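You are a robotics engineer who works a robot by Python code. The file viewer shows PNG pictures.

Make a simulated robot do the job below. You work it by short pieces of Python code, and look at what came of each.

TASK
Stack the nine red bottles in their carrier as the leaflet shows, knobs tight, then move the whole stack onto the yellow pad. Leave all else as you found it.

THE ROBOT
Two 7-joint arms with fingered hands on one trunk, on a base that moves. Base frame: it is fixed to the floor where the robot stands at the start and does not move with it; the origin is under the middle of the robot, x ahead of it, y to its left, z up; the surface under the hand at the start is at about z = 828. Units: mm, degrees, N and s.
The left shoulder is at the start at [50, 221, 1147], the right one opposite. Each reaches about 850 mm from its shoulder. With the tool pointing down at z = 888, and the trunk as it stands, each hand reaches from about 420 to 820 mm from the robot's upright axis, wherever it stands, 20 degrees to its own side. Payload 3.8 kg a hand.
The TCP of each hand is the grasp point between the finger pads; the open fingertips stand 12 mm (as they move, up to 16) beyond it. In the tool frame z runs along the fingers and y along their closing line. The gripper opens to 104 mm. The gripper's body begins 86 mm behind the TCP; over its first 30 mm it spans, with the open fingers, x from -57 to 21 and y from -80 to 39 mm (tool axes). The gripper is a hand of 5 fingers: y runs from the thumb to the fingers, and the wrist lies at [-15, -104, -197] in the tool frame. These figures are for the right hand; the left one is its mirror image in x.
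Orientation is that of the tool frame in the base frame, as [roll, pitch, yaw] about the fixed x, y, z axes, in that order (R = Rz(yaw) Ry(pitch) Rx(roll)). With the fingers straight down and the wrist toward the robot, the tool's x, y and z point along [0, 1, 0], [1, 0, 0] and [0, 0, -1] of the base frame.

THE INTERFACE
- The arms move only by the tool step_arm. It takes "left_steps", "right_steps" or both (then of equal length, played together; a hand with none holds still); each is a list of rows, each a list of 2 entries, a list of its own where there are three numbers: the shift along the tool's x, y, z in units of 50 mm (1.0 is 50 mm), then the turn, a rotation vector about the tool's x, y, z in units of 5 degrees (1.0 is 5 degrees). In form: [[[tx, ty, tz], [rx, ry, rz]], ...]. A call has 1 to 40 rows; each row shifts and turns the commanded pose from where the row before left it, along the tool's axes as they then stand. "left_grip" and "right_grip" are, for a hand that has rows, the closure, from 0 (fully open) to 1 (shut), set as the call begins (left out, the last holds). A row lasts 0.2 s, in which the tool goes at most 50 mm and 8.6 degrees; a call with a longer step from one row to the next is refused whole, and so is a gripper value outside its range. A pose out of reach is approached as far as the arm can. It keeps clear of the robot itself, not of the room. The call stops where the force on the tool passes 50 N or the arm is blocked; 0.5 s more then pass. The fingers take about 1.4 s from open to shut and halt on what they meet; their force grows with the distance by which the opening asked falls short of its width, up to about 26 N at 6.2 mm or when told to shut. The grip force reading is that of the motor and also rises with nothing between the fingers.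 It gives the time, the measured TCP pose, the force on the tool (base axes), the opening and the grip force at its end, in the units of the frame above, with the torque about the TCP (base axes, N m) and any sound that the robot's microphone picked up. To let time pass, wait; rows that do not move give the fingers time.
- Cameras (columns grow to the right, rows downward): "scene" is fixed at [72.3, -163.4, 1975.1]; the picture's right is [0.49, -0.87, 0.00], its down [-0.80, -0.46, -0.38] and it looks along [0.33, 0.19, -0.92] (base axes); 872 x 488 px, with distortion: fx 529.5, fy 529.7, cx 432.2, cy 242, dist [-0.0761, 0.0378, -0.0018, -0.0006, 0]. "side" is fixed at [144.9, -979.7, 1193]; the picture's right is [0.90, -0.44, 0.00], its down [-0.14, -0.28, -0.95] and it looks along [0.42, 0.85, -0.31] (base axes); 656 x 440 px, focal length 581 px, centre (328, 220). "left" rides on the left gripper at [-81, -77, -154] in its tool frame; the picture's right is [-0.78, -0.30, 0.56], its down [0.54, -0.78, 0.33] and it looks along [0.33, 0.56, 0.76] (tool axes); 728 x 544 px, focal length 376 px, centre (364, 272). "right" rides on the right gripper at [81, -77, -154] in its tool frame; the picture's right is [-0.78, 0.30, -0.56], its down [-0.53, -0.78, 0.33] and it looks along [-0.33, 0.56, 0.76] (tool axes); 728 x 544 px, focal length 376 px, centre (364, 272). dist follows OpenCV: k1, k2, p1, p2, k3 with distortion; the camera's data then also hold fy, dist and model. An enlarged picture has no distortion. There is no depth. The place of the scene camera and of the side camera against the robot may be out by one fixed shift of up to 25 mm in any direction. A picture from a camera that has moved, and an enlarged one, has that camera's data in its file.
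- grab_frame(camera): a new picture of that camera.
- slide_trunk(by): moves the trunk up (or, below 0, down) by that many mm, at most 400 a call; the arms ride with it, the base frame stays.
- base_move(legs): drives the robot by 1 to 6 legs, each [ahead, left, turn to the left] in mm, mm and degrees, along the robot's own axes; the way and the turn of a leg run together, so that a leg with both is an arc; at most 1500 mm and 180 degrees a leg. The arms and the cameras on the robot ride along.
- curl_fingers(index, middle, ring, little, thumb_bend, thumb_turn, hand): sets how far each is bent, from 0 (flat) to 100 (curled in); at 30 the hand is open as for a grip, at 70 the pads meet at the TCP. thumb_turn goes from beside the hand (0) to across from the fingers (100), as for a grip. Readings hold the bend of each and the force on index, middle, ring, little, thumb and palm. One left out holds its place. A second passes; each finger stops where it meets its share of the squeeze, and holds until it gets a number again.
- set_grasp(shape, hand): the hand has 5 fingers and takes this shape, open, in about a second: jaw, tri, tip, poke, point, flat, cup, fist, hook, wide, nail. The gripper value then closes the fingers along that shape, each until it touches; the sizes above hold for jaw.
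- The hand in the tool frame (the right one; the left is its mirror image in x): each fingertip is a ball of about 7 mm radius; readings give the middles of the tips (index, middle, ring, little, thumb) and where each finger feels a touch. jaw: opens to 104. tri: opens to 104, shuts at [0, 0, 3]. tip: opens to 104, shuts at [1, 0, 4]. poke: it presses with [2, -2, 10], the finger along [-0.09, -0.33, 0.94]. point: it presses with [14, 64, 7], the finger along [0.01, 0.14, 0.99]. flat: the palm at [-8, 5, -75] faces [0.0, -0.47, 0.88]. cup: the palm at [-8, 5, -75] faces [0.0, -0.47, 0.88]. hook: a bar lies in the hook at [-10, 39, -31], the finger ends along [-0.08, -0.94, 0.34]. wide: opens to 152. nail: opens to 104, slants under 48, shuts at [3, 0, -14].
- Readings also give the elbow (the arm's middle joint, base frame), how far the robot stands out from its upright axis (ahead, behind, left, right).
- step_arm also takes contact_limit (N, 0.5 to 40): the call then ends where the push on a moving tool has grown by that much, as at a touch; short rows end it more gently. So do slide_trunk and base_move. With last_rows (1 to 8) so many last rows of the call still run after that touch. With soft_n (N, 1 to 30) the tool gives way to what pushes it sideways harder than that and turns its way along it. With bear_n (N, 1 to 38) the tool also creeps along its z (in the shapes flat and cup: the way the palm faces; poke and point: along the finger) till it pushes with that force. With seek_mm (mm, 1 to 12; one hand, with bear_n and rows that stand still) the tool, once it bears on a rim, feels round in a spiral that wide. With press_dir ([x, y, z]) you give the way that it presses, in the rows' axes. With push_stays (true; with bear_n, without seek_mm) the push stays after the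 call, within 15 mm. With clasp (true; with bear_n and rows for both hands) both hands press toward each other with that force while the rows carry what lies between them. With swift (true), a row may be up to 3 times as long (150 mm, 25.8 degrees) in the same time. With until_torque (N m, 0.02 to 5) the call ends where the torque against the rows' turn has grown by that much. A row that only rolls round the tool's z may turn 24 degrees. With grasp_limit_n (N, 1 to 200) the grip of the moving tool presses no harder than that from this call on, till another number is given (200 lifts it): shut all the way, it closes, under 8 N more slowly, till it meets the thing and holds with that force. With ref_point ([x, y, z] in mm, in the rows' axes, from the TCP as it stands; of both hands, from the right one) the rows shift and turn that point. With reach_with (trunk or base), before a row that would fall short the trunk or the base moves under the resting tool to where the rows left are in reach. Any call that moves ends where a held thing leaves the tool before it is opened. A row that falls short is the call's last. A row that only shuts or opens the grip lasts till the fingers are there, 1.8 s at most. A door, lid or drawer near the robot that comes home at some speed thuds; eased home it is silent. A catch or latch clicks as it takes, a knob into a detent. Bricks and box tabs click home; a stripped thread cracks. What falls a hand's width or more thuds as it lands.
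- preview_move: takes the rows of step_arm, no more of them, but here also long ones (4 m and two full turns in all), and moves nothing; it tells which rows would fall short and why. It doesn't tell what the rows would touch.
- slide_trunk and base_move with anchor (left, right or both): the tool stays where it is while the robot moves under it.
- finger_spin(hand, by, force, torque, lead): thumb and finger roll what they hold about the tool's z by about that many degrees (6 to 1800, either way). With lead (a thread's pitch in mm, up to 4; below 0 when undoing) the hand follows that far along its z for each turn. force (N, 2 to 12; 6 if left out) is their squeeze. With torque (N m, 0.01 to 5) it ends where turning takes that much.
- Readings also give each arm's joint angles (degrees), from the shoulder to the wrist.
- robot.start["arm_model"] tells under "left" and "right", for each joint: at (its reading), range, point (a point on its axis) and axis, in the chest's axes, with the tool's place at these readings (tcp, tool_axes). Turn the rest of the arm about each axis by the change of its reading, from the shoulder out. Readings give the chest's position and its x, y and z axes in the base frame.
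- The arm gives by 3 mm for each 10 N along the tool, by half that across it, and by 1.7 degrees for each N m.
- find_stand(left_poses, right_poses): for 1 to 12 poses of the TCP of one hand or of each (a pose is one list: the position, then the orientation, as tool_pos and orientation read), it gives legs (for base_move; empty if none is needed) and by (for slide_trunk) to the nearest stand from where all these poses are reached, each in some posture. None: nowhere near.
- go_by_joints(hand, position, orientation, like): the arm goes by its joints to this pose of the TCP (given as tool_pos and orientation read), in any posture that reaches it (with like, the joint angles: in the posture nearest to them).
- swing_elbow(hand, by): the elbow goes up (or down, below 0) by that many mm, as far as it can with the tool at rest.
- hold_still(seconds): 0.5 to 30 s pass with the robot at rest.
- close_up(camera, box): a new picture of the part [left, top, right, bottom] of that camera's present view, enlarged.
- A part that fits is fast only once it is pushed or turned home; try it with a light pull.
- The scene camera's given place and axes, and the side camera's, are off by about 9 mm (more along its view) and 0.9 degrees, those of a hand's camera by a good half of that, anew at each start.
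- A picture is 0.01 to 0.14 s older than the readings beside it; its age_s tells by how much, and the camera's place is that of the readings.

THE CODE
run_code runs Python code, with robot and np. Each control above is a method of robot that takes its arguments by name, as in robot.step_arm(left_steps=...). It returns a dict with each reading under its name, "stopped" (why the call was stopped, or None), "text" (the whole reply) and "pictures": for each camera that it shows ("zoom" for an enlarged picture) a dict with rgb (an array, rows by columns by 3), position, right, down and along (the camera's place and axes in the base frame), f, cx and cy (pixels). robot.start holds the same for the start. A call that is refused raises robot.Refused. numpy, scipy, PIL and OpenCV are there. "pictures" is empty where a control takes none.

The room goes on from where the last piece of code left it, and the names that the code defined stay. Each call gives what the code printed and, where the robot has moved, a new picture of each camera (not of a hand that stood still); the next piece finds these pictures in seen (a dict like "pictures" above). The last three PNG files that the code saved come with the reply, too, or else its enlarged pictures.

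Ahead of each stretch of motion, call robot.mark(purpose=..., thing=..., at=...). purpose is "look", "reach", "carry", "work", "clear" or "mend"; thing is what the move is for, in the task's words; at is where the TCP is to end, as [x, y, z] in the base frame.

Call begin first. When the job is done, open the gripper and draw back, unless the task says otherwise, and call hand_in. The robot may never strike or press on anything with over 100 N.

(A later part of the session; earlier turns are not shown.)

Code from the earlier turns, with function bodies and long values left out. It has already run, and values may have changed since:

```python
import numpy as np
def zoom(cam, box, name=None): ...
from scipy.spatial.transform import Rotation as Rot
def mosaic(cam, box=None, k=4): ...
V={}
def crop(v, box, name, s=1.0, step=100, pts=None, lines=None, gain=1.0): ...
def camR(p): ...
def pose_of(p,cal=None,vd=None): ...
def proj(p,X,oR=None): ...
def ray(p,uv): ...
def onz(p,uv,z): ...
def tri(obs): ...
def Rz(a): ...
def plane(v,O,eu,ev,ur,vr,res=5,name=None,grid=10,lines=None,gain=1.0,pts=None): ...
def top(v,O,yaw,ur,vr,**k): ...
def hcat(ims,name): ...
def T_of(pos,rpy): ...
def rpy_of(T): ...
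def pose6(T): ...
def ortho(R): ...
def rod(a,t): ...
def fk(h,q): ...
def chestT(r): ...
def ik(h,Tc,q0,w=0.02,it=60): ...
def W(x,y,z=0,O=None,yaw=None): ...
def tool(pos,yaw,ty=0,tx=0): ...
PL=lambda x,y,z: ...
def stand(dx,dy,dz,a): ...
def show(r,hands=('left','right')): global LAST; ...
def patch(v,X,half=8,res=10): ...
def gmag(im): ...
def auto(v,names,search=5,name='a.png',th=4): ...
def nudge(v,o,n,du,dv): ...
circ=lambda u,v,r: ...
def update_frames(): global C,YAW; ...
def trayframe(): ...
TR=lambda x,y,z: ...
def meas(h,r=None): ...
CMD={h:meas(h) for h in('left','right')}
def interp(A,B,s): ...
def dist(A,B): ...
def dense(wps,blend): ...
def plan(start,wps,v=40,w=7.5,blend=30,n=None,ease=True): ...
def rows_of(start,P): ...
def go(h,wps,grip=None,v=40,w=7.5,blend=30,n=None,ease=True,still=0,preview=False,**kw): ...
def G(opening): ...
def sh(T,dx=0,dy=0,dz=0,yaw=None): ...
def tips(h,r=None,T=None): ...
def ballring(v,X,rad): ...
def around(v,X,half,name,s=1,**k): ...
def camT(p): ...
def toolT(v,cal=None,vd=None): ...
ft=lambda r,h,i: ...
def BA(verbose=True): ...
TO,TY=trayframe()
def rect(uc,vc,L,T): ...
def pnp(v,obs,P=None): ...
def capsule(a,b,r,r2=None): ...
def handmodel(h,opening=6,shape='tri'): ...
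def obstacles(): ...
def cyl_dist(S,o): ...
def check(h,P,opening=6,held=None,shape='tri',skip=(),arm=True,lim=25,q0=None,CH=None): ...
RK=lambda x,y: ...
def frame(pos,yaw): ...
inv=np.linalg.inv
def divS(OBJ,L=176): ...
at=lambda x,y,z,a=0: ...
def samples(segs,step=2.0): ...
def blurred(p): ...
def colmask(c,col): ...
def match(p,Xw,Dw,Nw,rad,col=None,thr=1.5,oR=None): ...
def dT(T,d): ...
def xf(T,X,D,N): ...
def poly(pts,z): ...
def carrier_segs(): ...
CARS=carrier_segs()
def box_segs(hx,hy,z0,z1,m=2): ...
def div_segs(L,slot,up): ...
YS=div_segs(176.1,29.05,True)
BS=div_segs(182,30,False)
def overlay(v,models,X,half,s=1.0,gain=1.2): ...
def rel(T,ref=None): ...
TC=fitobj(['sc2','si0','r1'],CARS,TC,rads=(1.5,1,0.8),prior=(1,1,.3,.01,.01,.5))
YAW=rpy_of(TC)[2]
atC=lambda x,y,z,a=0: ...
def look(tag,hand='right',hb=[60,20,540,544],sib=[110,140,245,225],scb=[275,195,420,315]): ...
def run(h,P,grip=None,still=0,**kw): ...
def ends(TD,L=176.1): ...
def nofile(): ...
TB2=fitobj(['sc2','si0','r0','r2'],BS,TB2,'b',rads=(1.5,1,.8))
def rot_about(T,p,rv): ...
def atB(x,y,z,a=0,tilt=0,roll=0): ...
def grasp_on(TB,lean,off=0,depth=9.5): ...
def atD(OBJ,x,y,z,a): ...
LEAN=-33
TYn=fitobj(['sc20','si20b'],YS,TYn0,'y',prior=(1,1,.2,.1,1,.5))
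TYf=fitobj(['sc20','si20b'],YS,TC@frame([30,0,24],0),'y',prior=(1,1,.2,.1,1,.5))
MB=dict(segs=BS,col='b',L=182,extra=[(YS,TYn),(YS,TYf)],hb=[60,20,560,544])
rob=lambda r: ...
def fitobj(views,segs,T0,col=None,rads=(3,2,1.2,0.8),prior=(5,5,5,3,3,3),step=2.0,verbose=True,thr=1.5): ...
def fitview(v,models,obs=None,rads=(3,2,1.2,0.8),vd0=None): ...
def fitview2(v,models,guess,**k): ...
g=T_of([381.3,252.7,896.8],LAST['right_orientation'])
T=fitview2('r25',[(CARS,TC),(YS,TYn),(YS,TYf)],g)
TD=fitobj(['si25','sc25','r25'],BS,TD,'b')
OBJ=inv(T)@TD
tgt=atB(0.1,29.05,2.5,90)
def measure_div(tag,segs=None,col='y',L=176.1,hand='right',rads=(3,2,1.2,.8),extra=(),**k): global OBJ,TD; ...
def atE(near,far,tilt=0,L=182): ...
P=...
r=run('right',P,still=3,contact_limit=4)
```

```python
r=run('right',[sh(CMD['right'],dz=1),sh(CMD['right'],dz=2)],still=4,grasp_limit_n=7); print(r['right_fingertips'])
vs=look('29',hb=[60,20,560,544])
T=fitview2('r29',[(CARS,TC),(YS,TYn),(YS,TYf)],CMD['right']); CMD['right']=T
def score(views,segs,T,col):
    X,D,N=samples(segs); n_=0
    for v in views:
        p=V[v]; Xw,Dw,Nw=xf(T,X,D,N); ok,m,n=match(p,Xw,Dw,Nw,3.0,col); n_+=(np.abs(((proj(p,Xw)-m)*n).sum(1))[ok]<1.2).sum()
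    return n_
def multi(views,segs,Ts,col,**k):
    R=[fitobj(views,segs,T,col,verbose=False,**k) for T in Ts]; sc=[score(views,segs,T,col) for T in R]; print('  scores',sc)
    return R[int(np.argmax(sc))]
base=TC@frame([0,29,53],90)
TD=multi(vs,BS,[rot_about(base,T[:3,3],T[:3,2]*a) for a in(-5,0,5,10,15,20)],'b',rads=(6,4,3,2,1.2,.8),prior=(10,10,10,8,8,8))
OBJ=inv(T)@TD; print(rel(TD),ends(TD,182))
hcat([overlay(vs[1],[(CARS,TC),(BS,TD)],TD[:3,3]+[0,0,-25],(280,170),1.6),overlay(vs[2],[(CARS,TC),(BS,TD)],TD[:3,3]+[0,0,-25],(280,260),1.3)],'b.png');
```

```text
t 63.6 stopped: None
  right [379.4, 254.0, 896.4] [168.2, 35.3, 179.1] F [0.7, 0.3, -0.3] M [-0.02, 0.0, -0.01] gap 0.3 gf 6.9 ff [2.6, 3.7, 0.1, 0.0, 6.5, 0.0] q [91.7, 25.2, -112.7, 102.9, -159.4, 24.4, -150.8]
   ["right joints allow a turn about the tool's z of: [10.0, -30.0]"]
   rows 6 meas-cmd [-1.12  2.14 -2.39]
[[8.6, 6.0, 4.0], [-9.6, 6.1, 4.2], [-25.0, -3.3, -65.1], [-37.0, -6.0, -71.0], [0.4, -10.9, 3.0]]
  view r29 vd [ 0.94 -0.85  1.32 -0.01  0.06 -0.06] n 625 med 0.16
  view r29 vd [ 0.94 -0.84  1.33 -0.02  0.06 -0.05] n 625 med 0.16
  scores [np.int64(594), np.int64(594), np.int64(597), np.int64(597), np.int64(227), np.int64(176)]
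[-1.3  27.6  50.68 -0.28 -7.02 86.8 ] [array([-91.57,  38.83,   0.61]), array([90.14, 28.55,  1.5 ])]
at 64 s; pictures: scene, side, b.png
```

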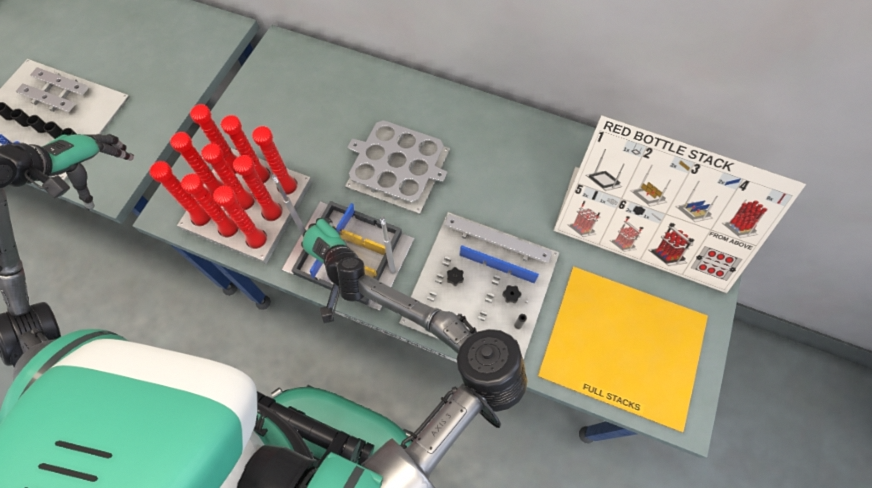

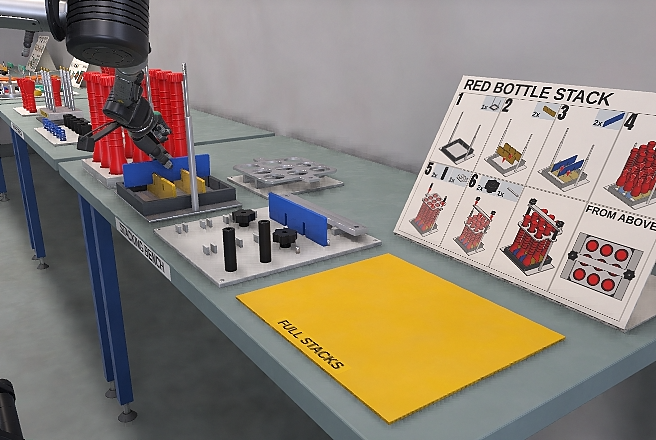

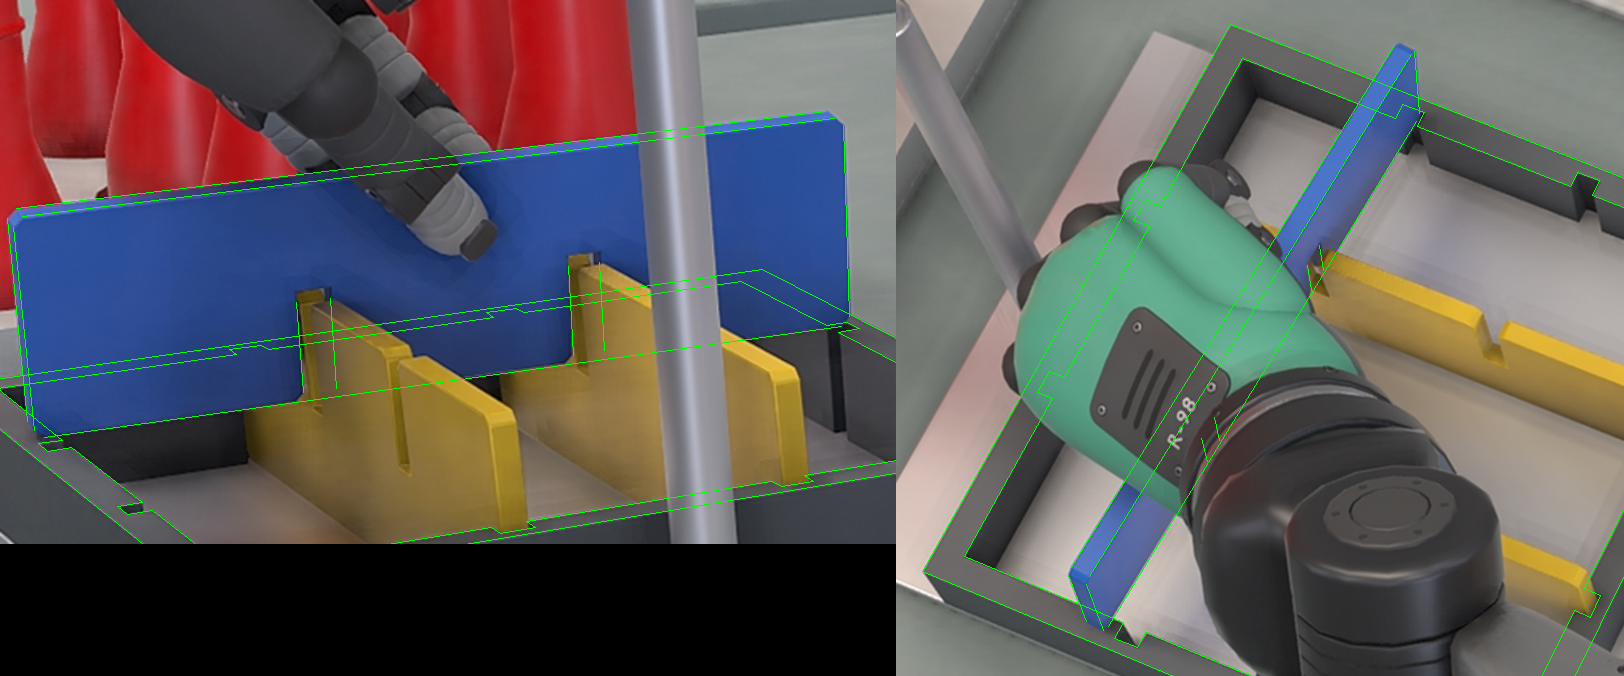

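```python
tgt=atB(0.1,29.05,3.0,90)
P=[sh(interp(CMD['right'],tgt,0.15),dz=1.5),sh(interp(CMD['right'],tgt,0.6),dz=1),tgt]
r=run('right',P,still=3); print(r['right_fingertips'])
measure_div('30',rads=(5,3,2,1.2,.8),**MB);
```

```text
t 64.9 stopped: None
  right [381.1, 254.0, 900.2] [177.0, 35.8, -172.7] F [-0.2, -0.7, -0.8] M [-0.03, 0.02, 0.01] gap 1.0 gf 7.1 ff [2.7, 3.6, 0.1, 0.1, 6.5, 0.0] q [101.6, 19.1, -120.5, 101.0, -147.4, 22.5, -155.7]
   ["right joints allow a turn about the tool's z of: [20.0, -20.0]"]
   rows 6 meas-cmd [0.16 1.02 0.32]
[[8.6, 6.0, 4.0], [-9.6, 6.2, 3.8], [-25.0, -3.3, -65.1], [-37.0, -6.0, -71.0], [0.3, -10.9, 3.0]]
  view r30 vd [ 0.66 -0.3   1.26  0.09 -0.01 -0.07] n 605 med 0.17
  view r30 vd [ 0.8  -0.32  0.92 -0.01 -0.06 -0.1 ] n 624 med 0.22
  tool-cmd [ 0.14  0.45 -0.38] [ 0.17 -0.46  0.09]
  fit ['r30 n=234 med=0.15', 'si30 n=272 med=0.16', 'sc30 n=223 med=0.21'] d [-0.15 -0.44  0.69  0.16  0.46 -0.32]
  fitted [ 0.04 29.05 53.33 -0.04 -0.33 89.77] [array([-90.92,  29.71,   3.27]), array([91.08, 28.96,  3.39])]
at 65 s; pictures: scene, right, side, b.png
```

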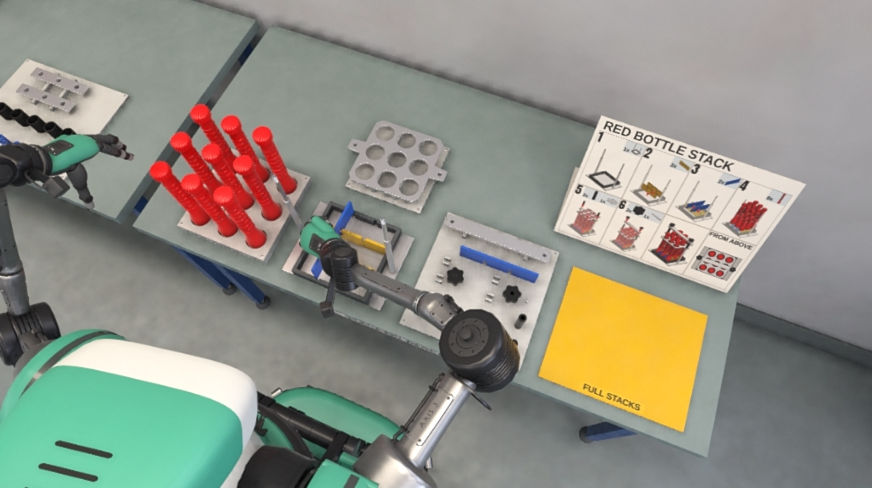

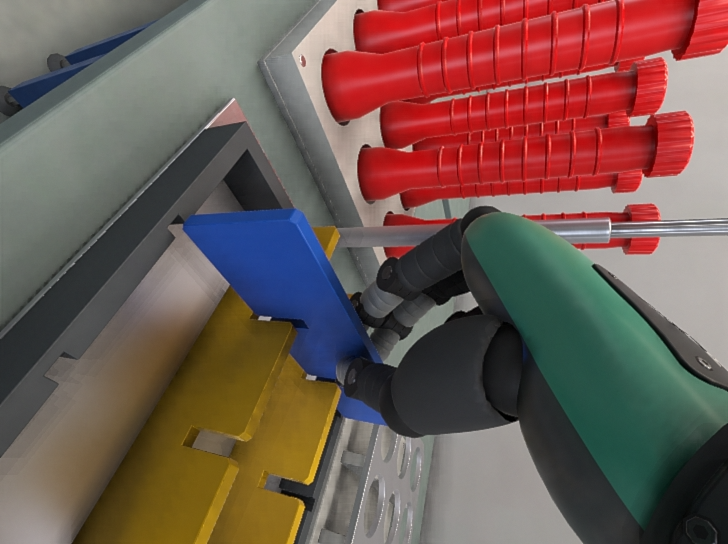

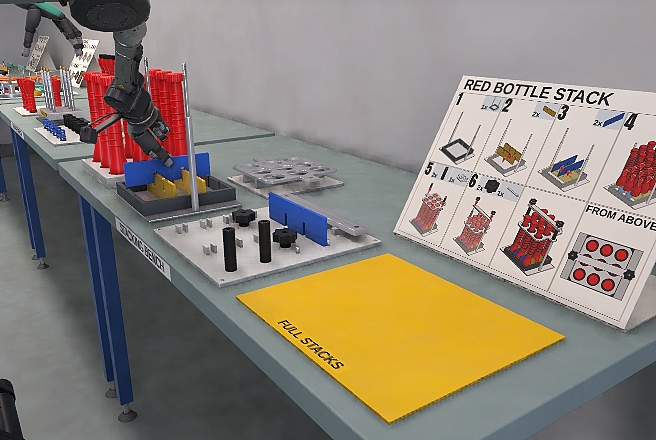

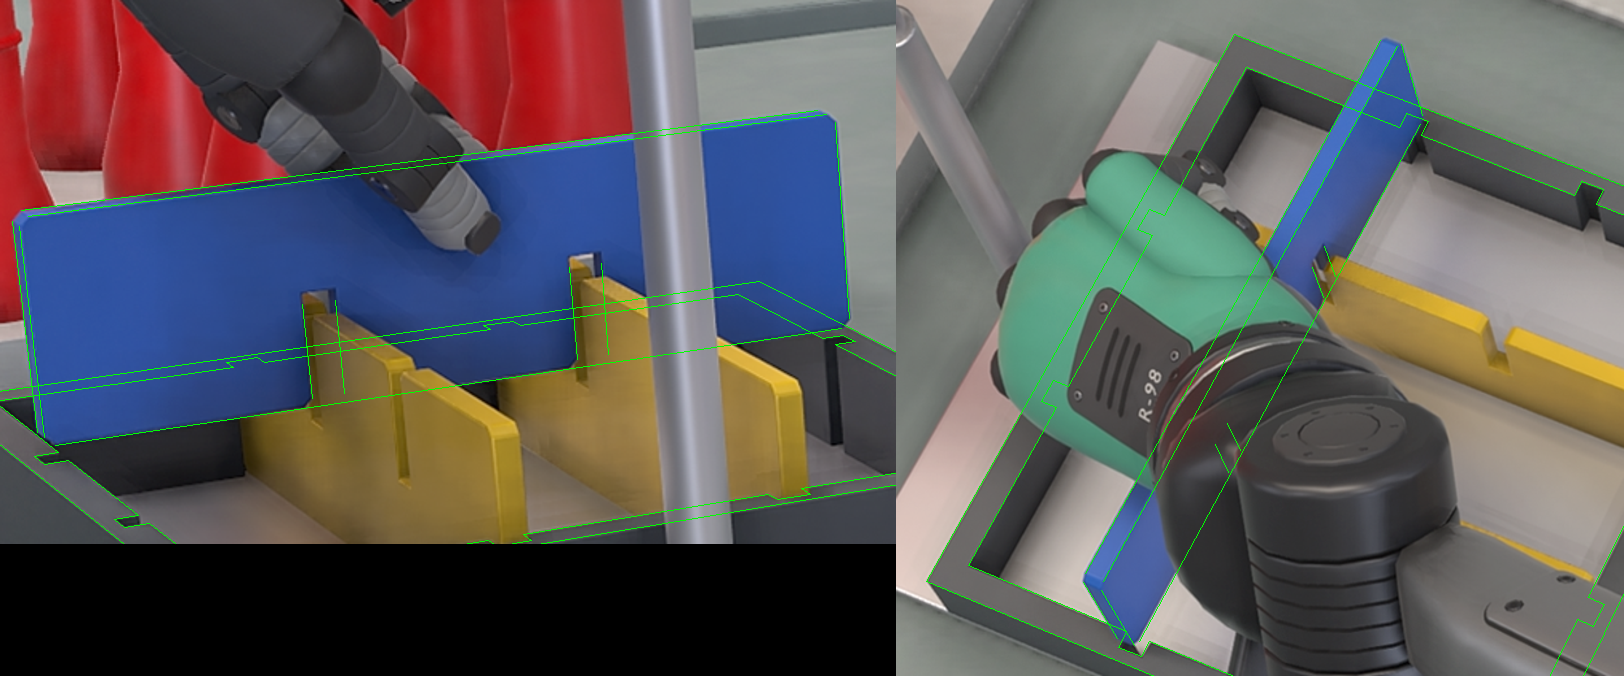

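```python
T2=fitobj(['sc30','si30'],CARS,TC,rads=(1.5,1,0.8),prior=(1,1,.1,.01,.01,.5)); print(rel(T2))
TD2=fitobj(['sc30','si30'],BS,TD,'b',rads=(1.5,1,.8)); print(rel(TD2),ends(TD2,182))
hcat([around('sc30',W(-88,29,855),(45,45),None,s=8,step=0,gain=1.5),around('sc30',W(88,29,855),(45,45),None,s=8,step=0,gain=1.5)],'a.png');
```

```text
fit ['sc30 n=508 med=0.05', 'si30 n=526 med=0.10'] d [ 0.05  0.02 -0.03  0.   -0.   -0.01]
[ 0.05  0.01 -0.03  0.   -0.   -0.01]
  fit ['sc30 n=226 med=0.10', 'si30 n=266 med=0.12'] d [ 0.09  0.26  0.01  0.11  0.05 -0.15]
[ 0.17 29.3  53.34 -0.01 -0.45 89.62] [array([-90.82,  30.29,   3.33]), array([91.18, 29.08,  3.35])]
at 65 s; pictures: a.png
```

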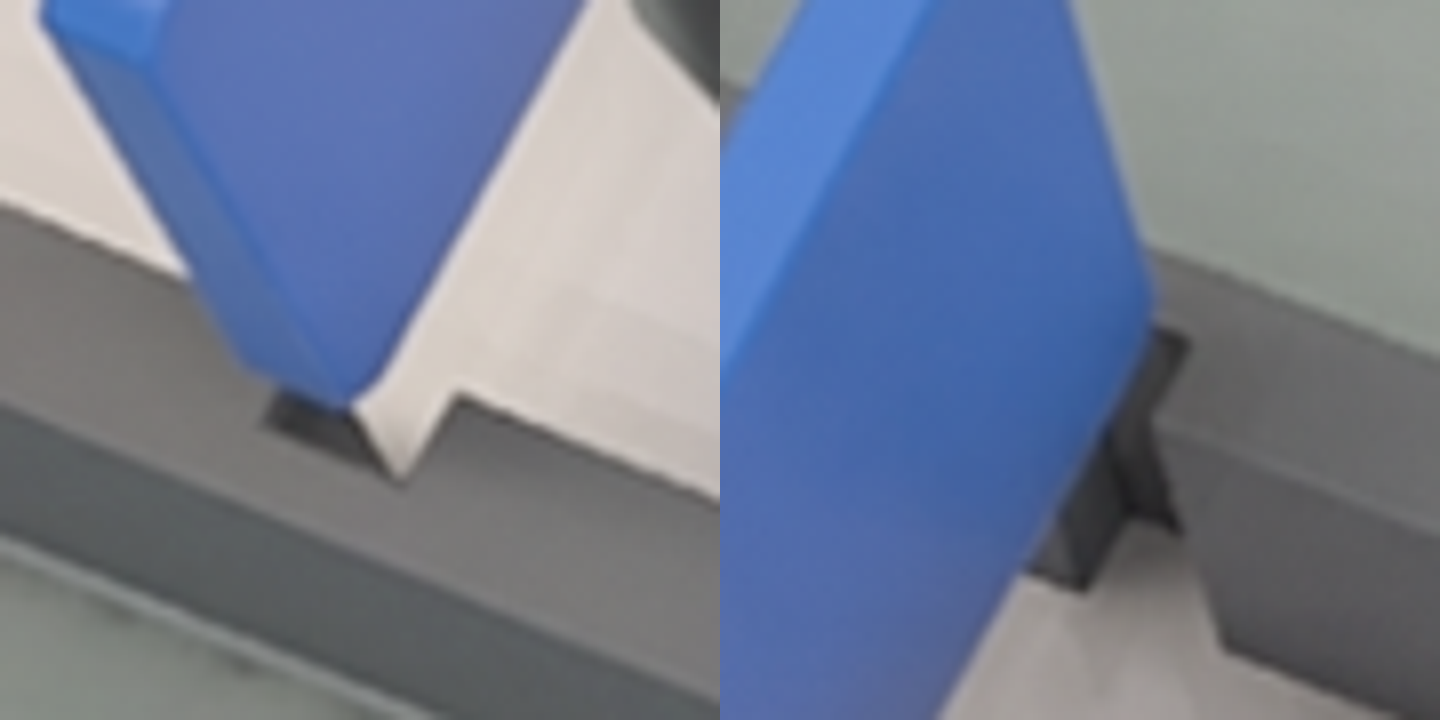

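```python
TD=TD2; OBJ=inv(CMD['right'])@TD
def m2(tag,segs=BS,col='b',L=182,hand='right'):
    global TD,OBJ
    vs=look(tag,hb=None)
    TD=fitobj(vs,segs,CMD[hand]@OBJ,col,rads=(4,3,2,1.2,.8)); print('  fitted',rel(TD),ends(TD,L)); CMD[hand]=TD@inv(OBJ)
    hcat([overlay(vs[0],[(CARS,TC),(segs,TD)],TD[:3,3]+[0,0,-25],(280,170),1.6),overlay(vs[1],[(CARS,TC),(segs,TD)],TD[:3,3]+[0,0,-25],(280,260),1.3)],'b.png')
r=run('right',[atB(0.1,29.05,1.2,90)],still=2,contact_limit=3)
m2('31')
```

```text
t 65.7 stopped: None
  right [381.9, 253.2, 896.2] [177.3, 35.5, -172.3] F [0.0, -0.1, -0.3] M [0.01, -0.04, 0.0] gap 1.0 gf 7.4 ff [2.7, 3.7, 0.0, 0.0, 6.4, 0.0] q [101.8, 18.8, -121.1, 100.5, -146.7, 22.0, -156.0]
   ["right joints allow a turn about the tool's z of: [20.0, -20.0]"]
   rows 3 meas-cmd [ 0.86  0.1  -1.16]
  fit ['si31 n=264 med=0.11', 'sc31 n=219 med=0.08'] d [ 0.25  0.09 -0.78  0.05  0.36 -0.2 ]
  fitted [ 0.36 29.1  50.42  0.35 -0.09 89.8 ] [array([-90.94,  29.5 ,   0.98]), array([91.05, 28.87, -0.13])]
at 66 s; pictures: scene, side, b.png
```

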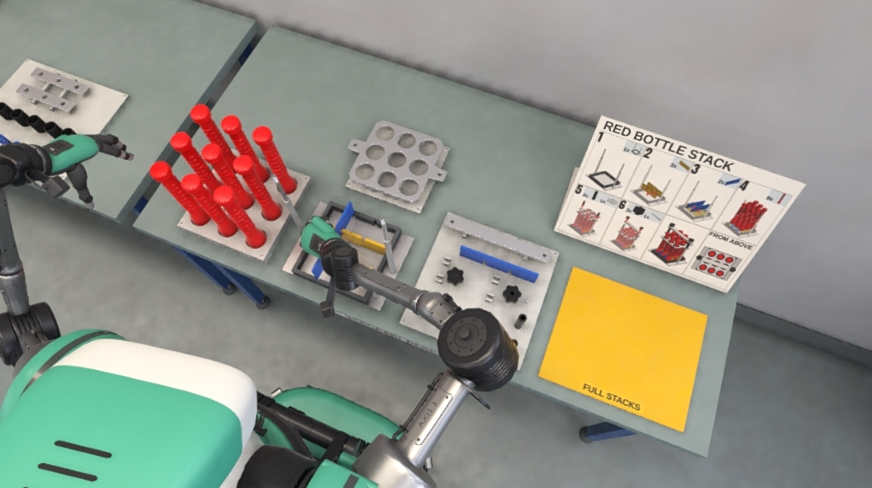

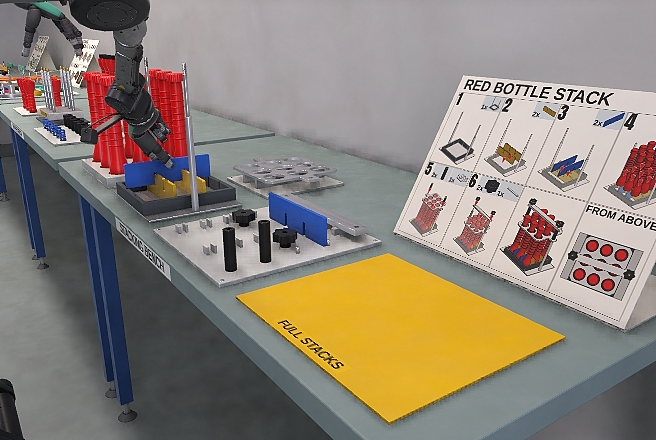

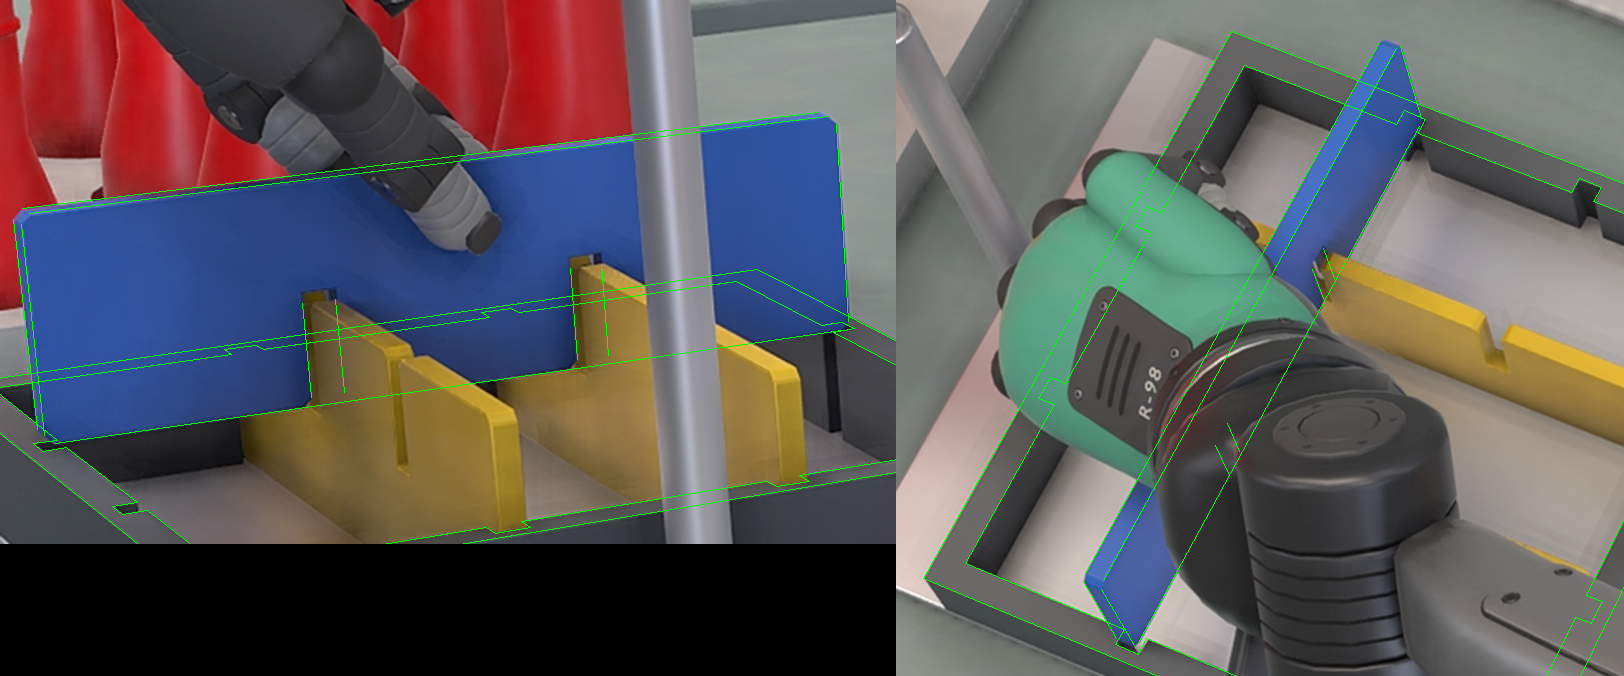

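```python
T0=CMD['right'].copy()
r=run('right',[sh(T0,dy=-0.1,dz=-d) for d in(1.5,3,5,9,14,19,23,26,28)],still=1,contact_limit=4.5)
m2('32')
```

```text
t 67.7 stopped: stopped in row 7 (right hand): the force on the tool changed by as much as was asked; the commanded pose now lies on the row's line, as far along as the tool got
  right [380.8, 253.4, 882.8] [177.3, 35.5, -172.4] F [0.2, 0.3, 0.1] M [-0.03, 0.0, -0.03] gap 1.6 gf 7.1 ff [3.0, 3.5, 0.1, 0.2, 6.5, 0.1] q [99.2, 18.7, -120.6, 99.2, -149.1, 22.0, -155.8]
   ["right joints allow a turn about the tool's z of: [10.0, -20.0]", "stopped in row 7 (right hand): the force on the tool changed by as much as was asked; the commanded pose now lies on the row's line, as far along as the tool got"]
   rows 10 meas-cmd [-0.47  0.29 14.21]
  fit ['si32 n=253 med=0.15', 'sc32 n=208 med=0.10'] d [ 4.47  0.99  3.48 -1.97  6.01  0.65]
  fitted [ 4.47 29.78 40.11  6.51  1.22 90.45] [array([-91.6 ,  28.19,   0.77]), array([ 89.22,  29.18, -19.88])]
at 68 s; pictures: scene, right, side, b.png
```

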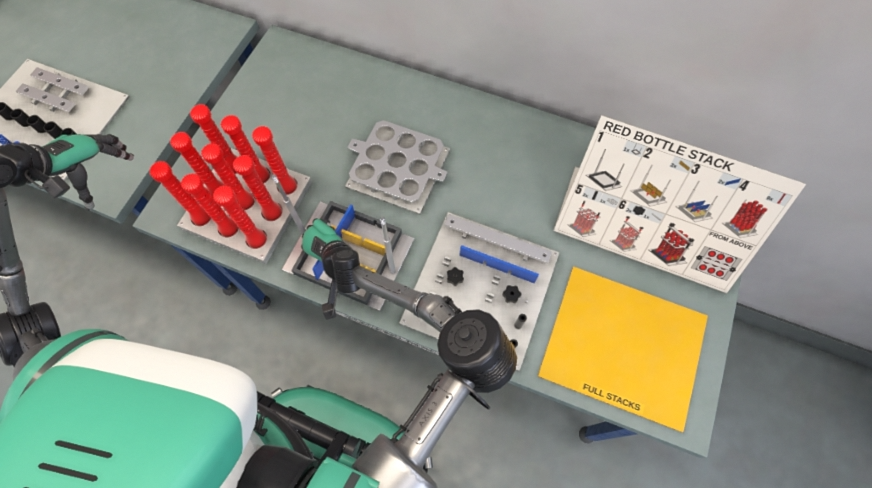

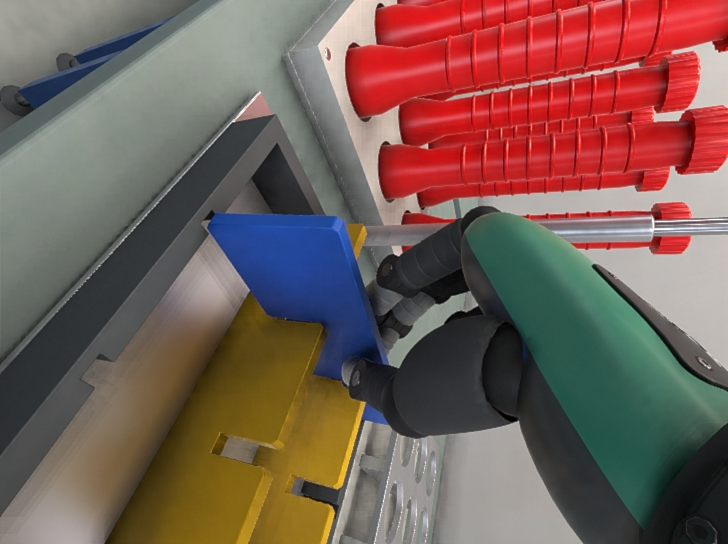

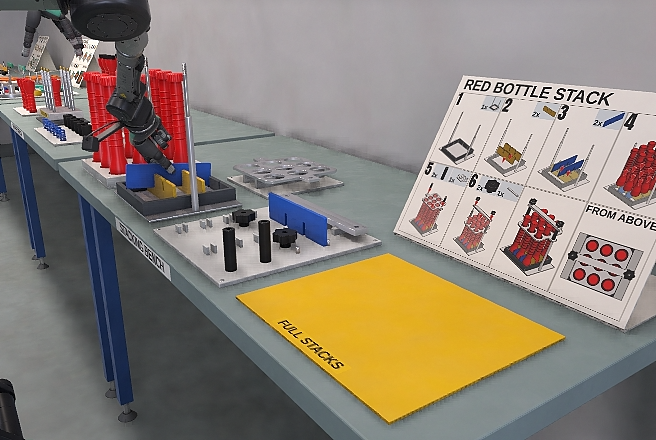

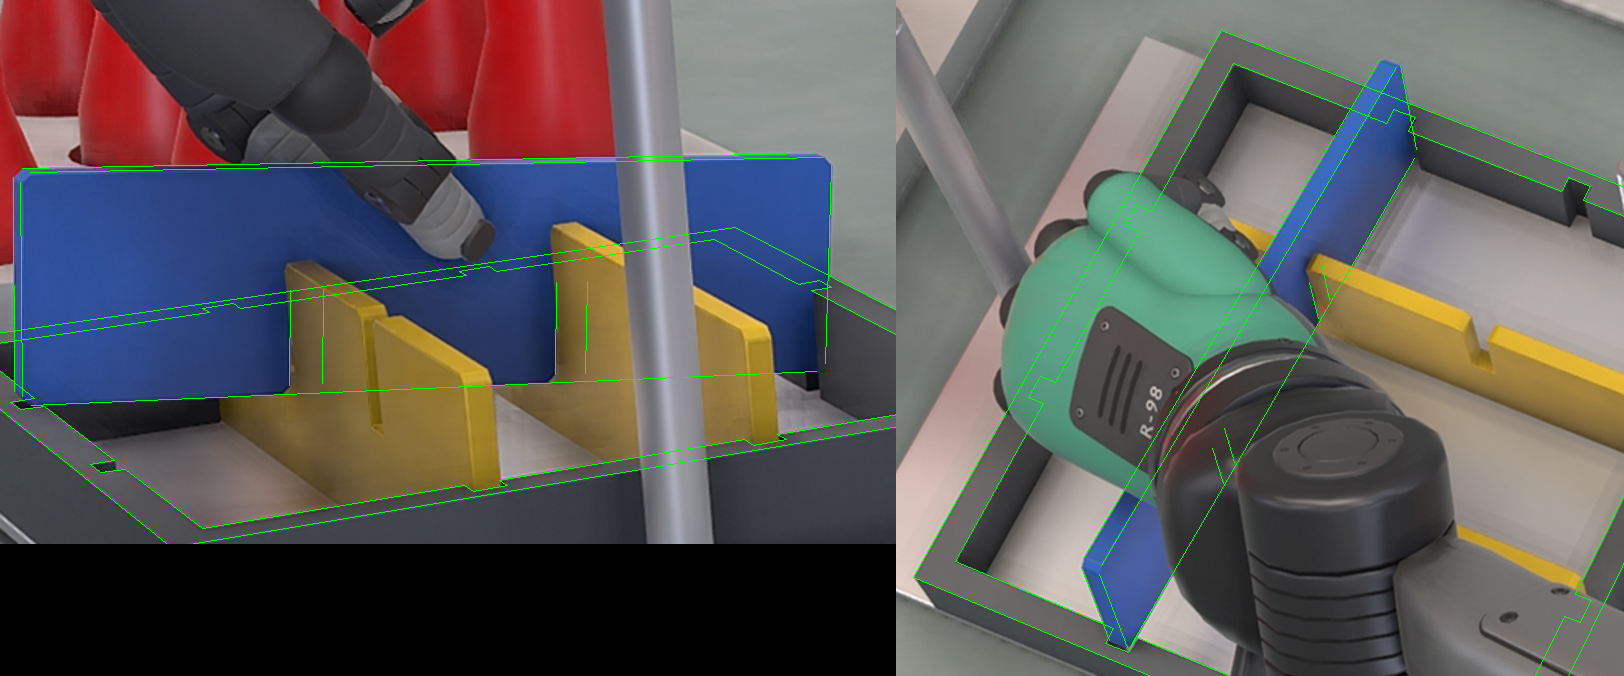

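```python
CMD['right']=meas('right'); OBJ=inv(CMD['right'])@TD
robot.mark(purpose="work",thing="first blue divider",at=list(W(0,29,869)))
P=[atE([-91.4,29.2,1.2],[89.6,29.3,-18.0],0.8),atE([-91.3,29.5,0.5],[89.9,29.3,-17.0],0.4),atE([-91.2,29.5,-3],[90.3,29.3,-16.5],0.2),atE([-91.0,29.3,-8],[90.7,29.2,-16.5],0)]
r=run('right',P,still=2,contact_limit=4)
def m2(tag,segs=BS,col='b',L=182,hand='right',seeds=()):
    global TD,OBJ
    vs=look(tag,hb=None)
    TD=multi(vs,segs,[CMD[hand]@OBJ,TD]+list(seeds),col,rads=(4,3,2,1.2,.8)); print('  fitted',rel(TD),ends(TD,L)); OBJ=inv(CMD[hand])@TD
    hcat([overlay(vs[0],[(CARS,TC),(segs,TD)],TD[:3,3]+[0,0,-25],(280,170),1.6),overlay(vs[1],[(CARS,TC),(segs,TD)],TD[:3,3]+[0,0,-25],(280,260),1.3)],'b.png')
m2('33')
```

```text
t 69.0 stopped: None
  right [379.4, 252.3, 880.2] [175.7, 39.4, -173.6] F [0.9, -0.5, -0.9] M [0.0, -0.05, -0.03] gap 0.4 gf 7.0 ff [3.5, 2.7, 0.0, 0.0, 6.1, 0.0] q [93.6, 21.7, -116.5, 101.5, -159.0, 26.2, -154.4]
   ["right joints allow a turn about the tool's z of: [10.0, -30.0]"]
   rows 6 meas-cmd [ 0.11 -0.66  0.23]
  scores [np.int64(422), np.int64(422)]
  fitted [ 0.87 28.3  37.45  1.34 -0.94 89.71] [array([-91.27,  29.54, -10.4 ]), array([ 90.68,  28.7 , -14.66])]
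at 69 s; pictures: scene, right, side, b.png
```

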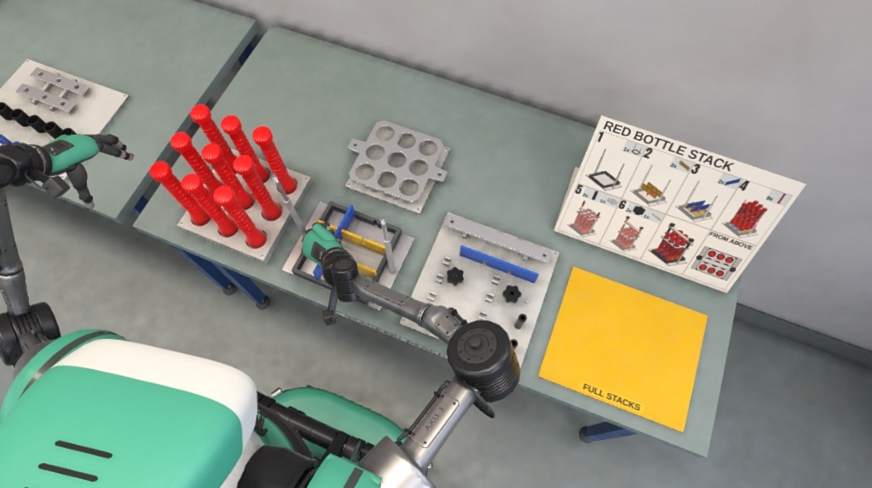

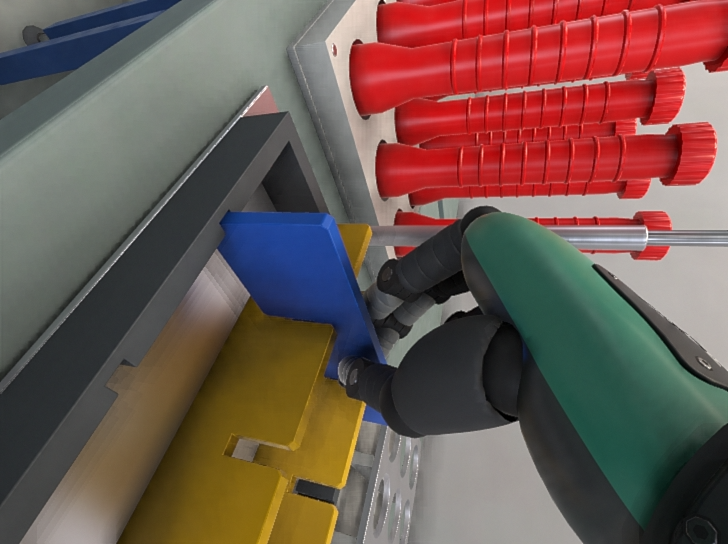

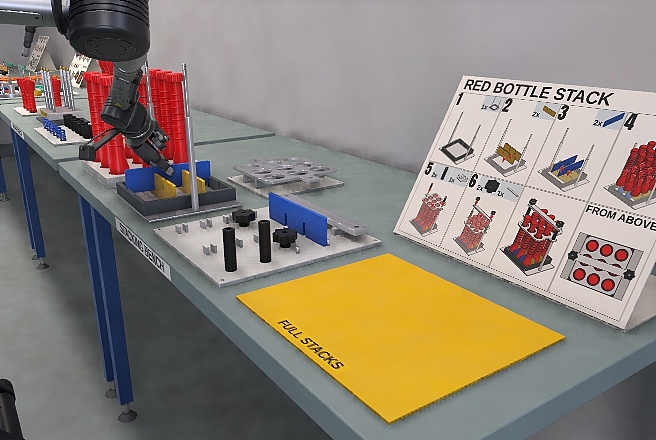

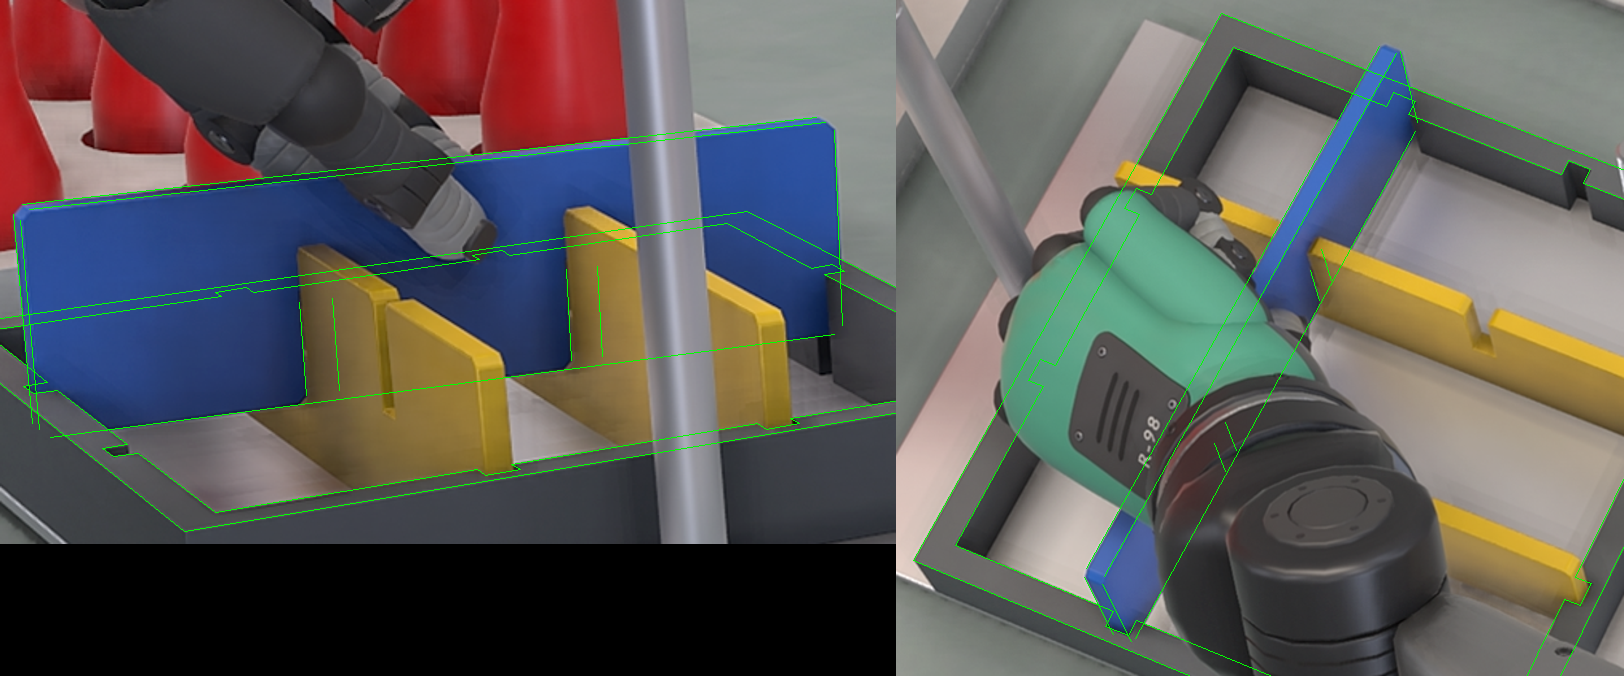

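```python
T0=CMD['right'].copy()
r=run('right',[sh(T0,dx=-0.3*s,dy=0.4*s,dz=-d) for d,s in((3,.5),(7,1),(10,1),(12.5,1),(14.5,1))],still=1,contact_limit=4)
m2('34')
```

```text
t 70.4 stopped: stopped in row 4 (right hand): the force on the tool changed by as much as was asked; the commanded pose now lies on the row's line, as far along as the tool got
  right [379.3, 253.3, 873.4] [175.6, 39.3, -173.7] F [1.1, 0.2, 1.7] M [-0.02, 0.02, -0.02] gap 1.1 gf 7.4 ff [5.5, 3.0, 0.1, 0.0, 6.9, 0.0] q [92.3, 21.4, -116.3, 100.6, -160.2, 26.0, -154.2]
   ["right joints allow a turn about the tool's z of: [10.0, -30.0]", "stopped in row 4 (right hand): the force on the tool changed by as much as was asked; the commanded pose now lies on the row's line, as far along as the tool got"]
   rows 6 meas-cmd [ 0.35 -0.02  7.93]
  scores [np.int64(399), np.int64(322)]
  fitted [ 0.19 29.17 29.31  0.65 -0.4  89.81] [array([-91.37,  29.81, -19.65]), array([ 90.62,  29.22, -21.71])]
at 70 s; pictures: scene, right, side, b.png
```

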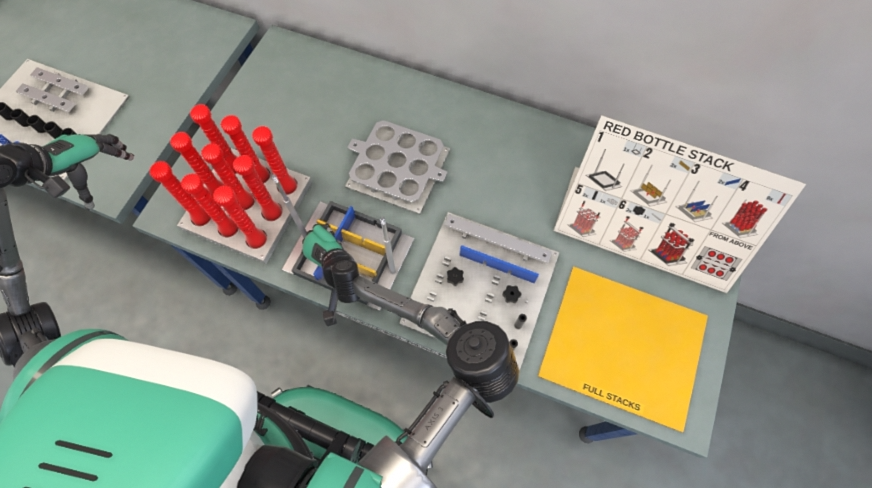

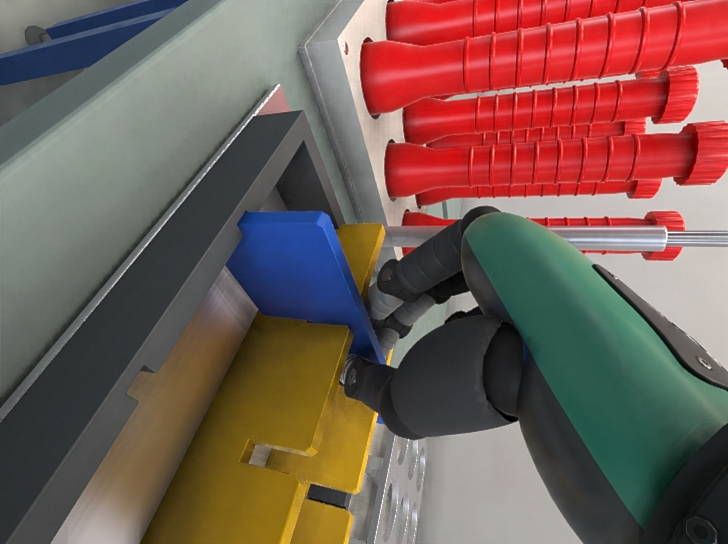

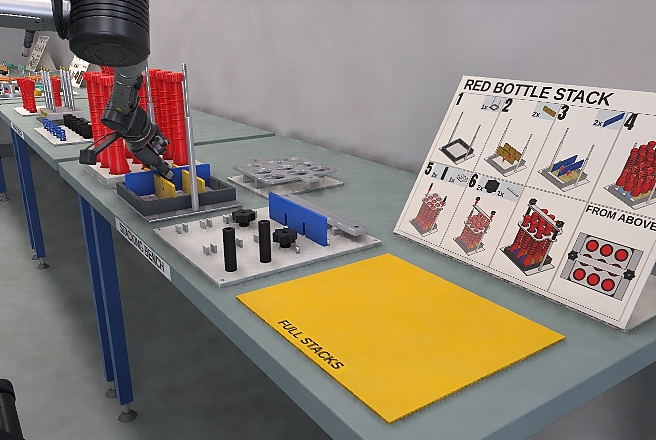

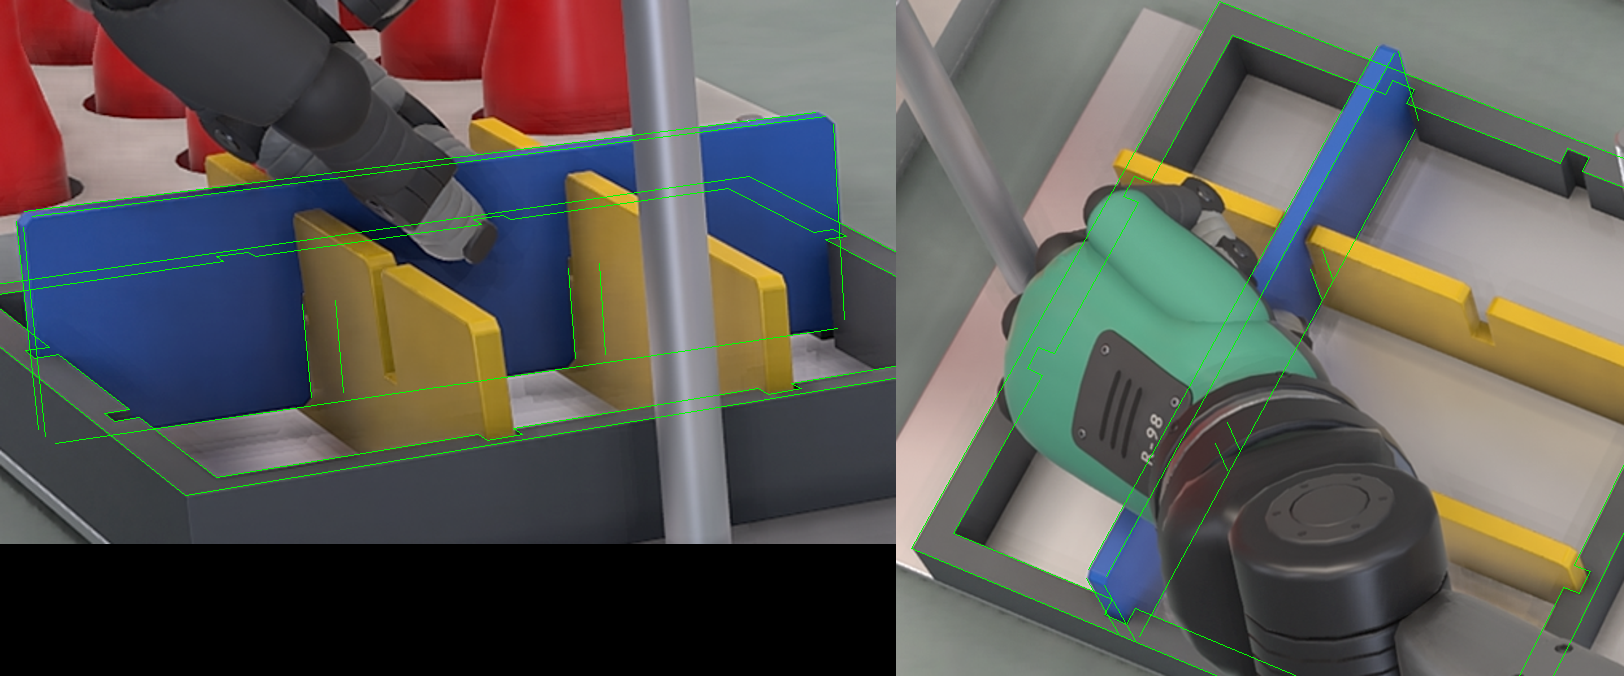

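```python
robot.mark(purpose="clear",thing="first blue divider",at=list(sh(CMD['right'],dz=50)[:3,3]))
r=go('right',[sh(CMD['right'],dz=1.5)],grip=G(16),n=1,still=3)
vs=look('35',hb=None)
TBl=fitobj(vs,BS,TC@frame([0,29,24],90),'b'); print(rel(TBl),ends(TBl,182))
Gp=grasp_on(TB2,LEAN,1,8.0)
wps=[sh(CMD['right'],dz=50),tool(W(-70,22,932),YAW+65,LEAN,-4),tool(W(-95,-60,932),YAW+15,LEAN,-4),tool(W(-85,-250,932),TY,LEAN,-4),sh(Gp,dx=-20,dz=60),sh(Gp,dz=48),sh(Gp,dz=28)]
bl=[20,40,45,60,15,8]
P=go('right',wps,v=36,w=7.5,blend=bl,preview=True); check('right',P,16,lim=30); nofile()
```

```text
t 71.7 stopped: None
  right [378.9, 251.7, 874.7] [175.8, 39.4, -173.6] F [0.1, 0.2, -0.3] M [0.04, 0.02, 0.03] gap 17.5 gf 0.0 ff [0.4, 0.0, 0.1, 0.1, 0.1, 0.0] q [92.5, 21.6, -116.3, 101.0, -160.0, 26.1, -154.2]
   ["right joints allow a turn about the tool's z of: [10.0, -30.0]"]
   rows 4 meas-cmd [-0.4 -1.6 -0.2] [-0.14 -0.12 -0.03]
  fit ['si35 n=221 med=0.13', 'sc35 n=174 med=0.09'] d [ 0.   -0.56  0.1   0.21  0.03 -0.03]
[-0.07 28.44 24.1   0.01 -0.21 89.97] [array([-91.08,  28.67, -25.89]), array([ 90.92,  28.58, -25.91])]
24 every row is in reach
right fingertips at the last pose, as now bent (base frame): [[545.0, -81.0, 893.0], [543.0, -97.0, 901.0], [515.0, -81.0, 961.0], [513.0, -87.0, 972.0], [511.0, -95.0, 895.0]]
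  check right rows 24 joint margin 6 q_end [ 100.   39. -120.   94. -143.   69. -117.] [((21.6, 21.7), ('camera', 'rodR')), ((24.7, 21.3), ('camera', 'rodRup'))]
at 72 s; pictures: scene, right, side, a.png
```

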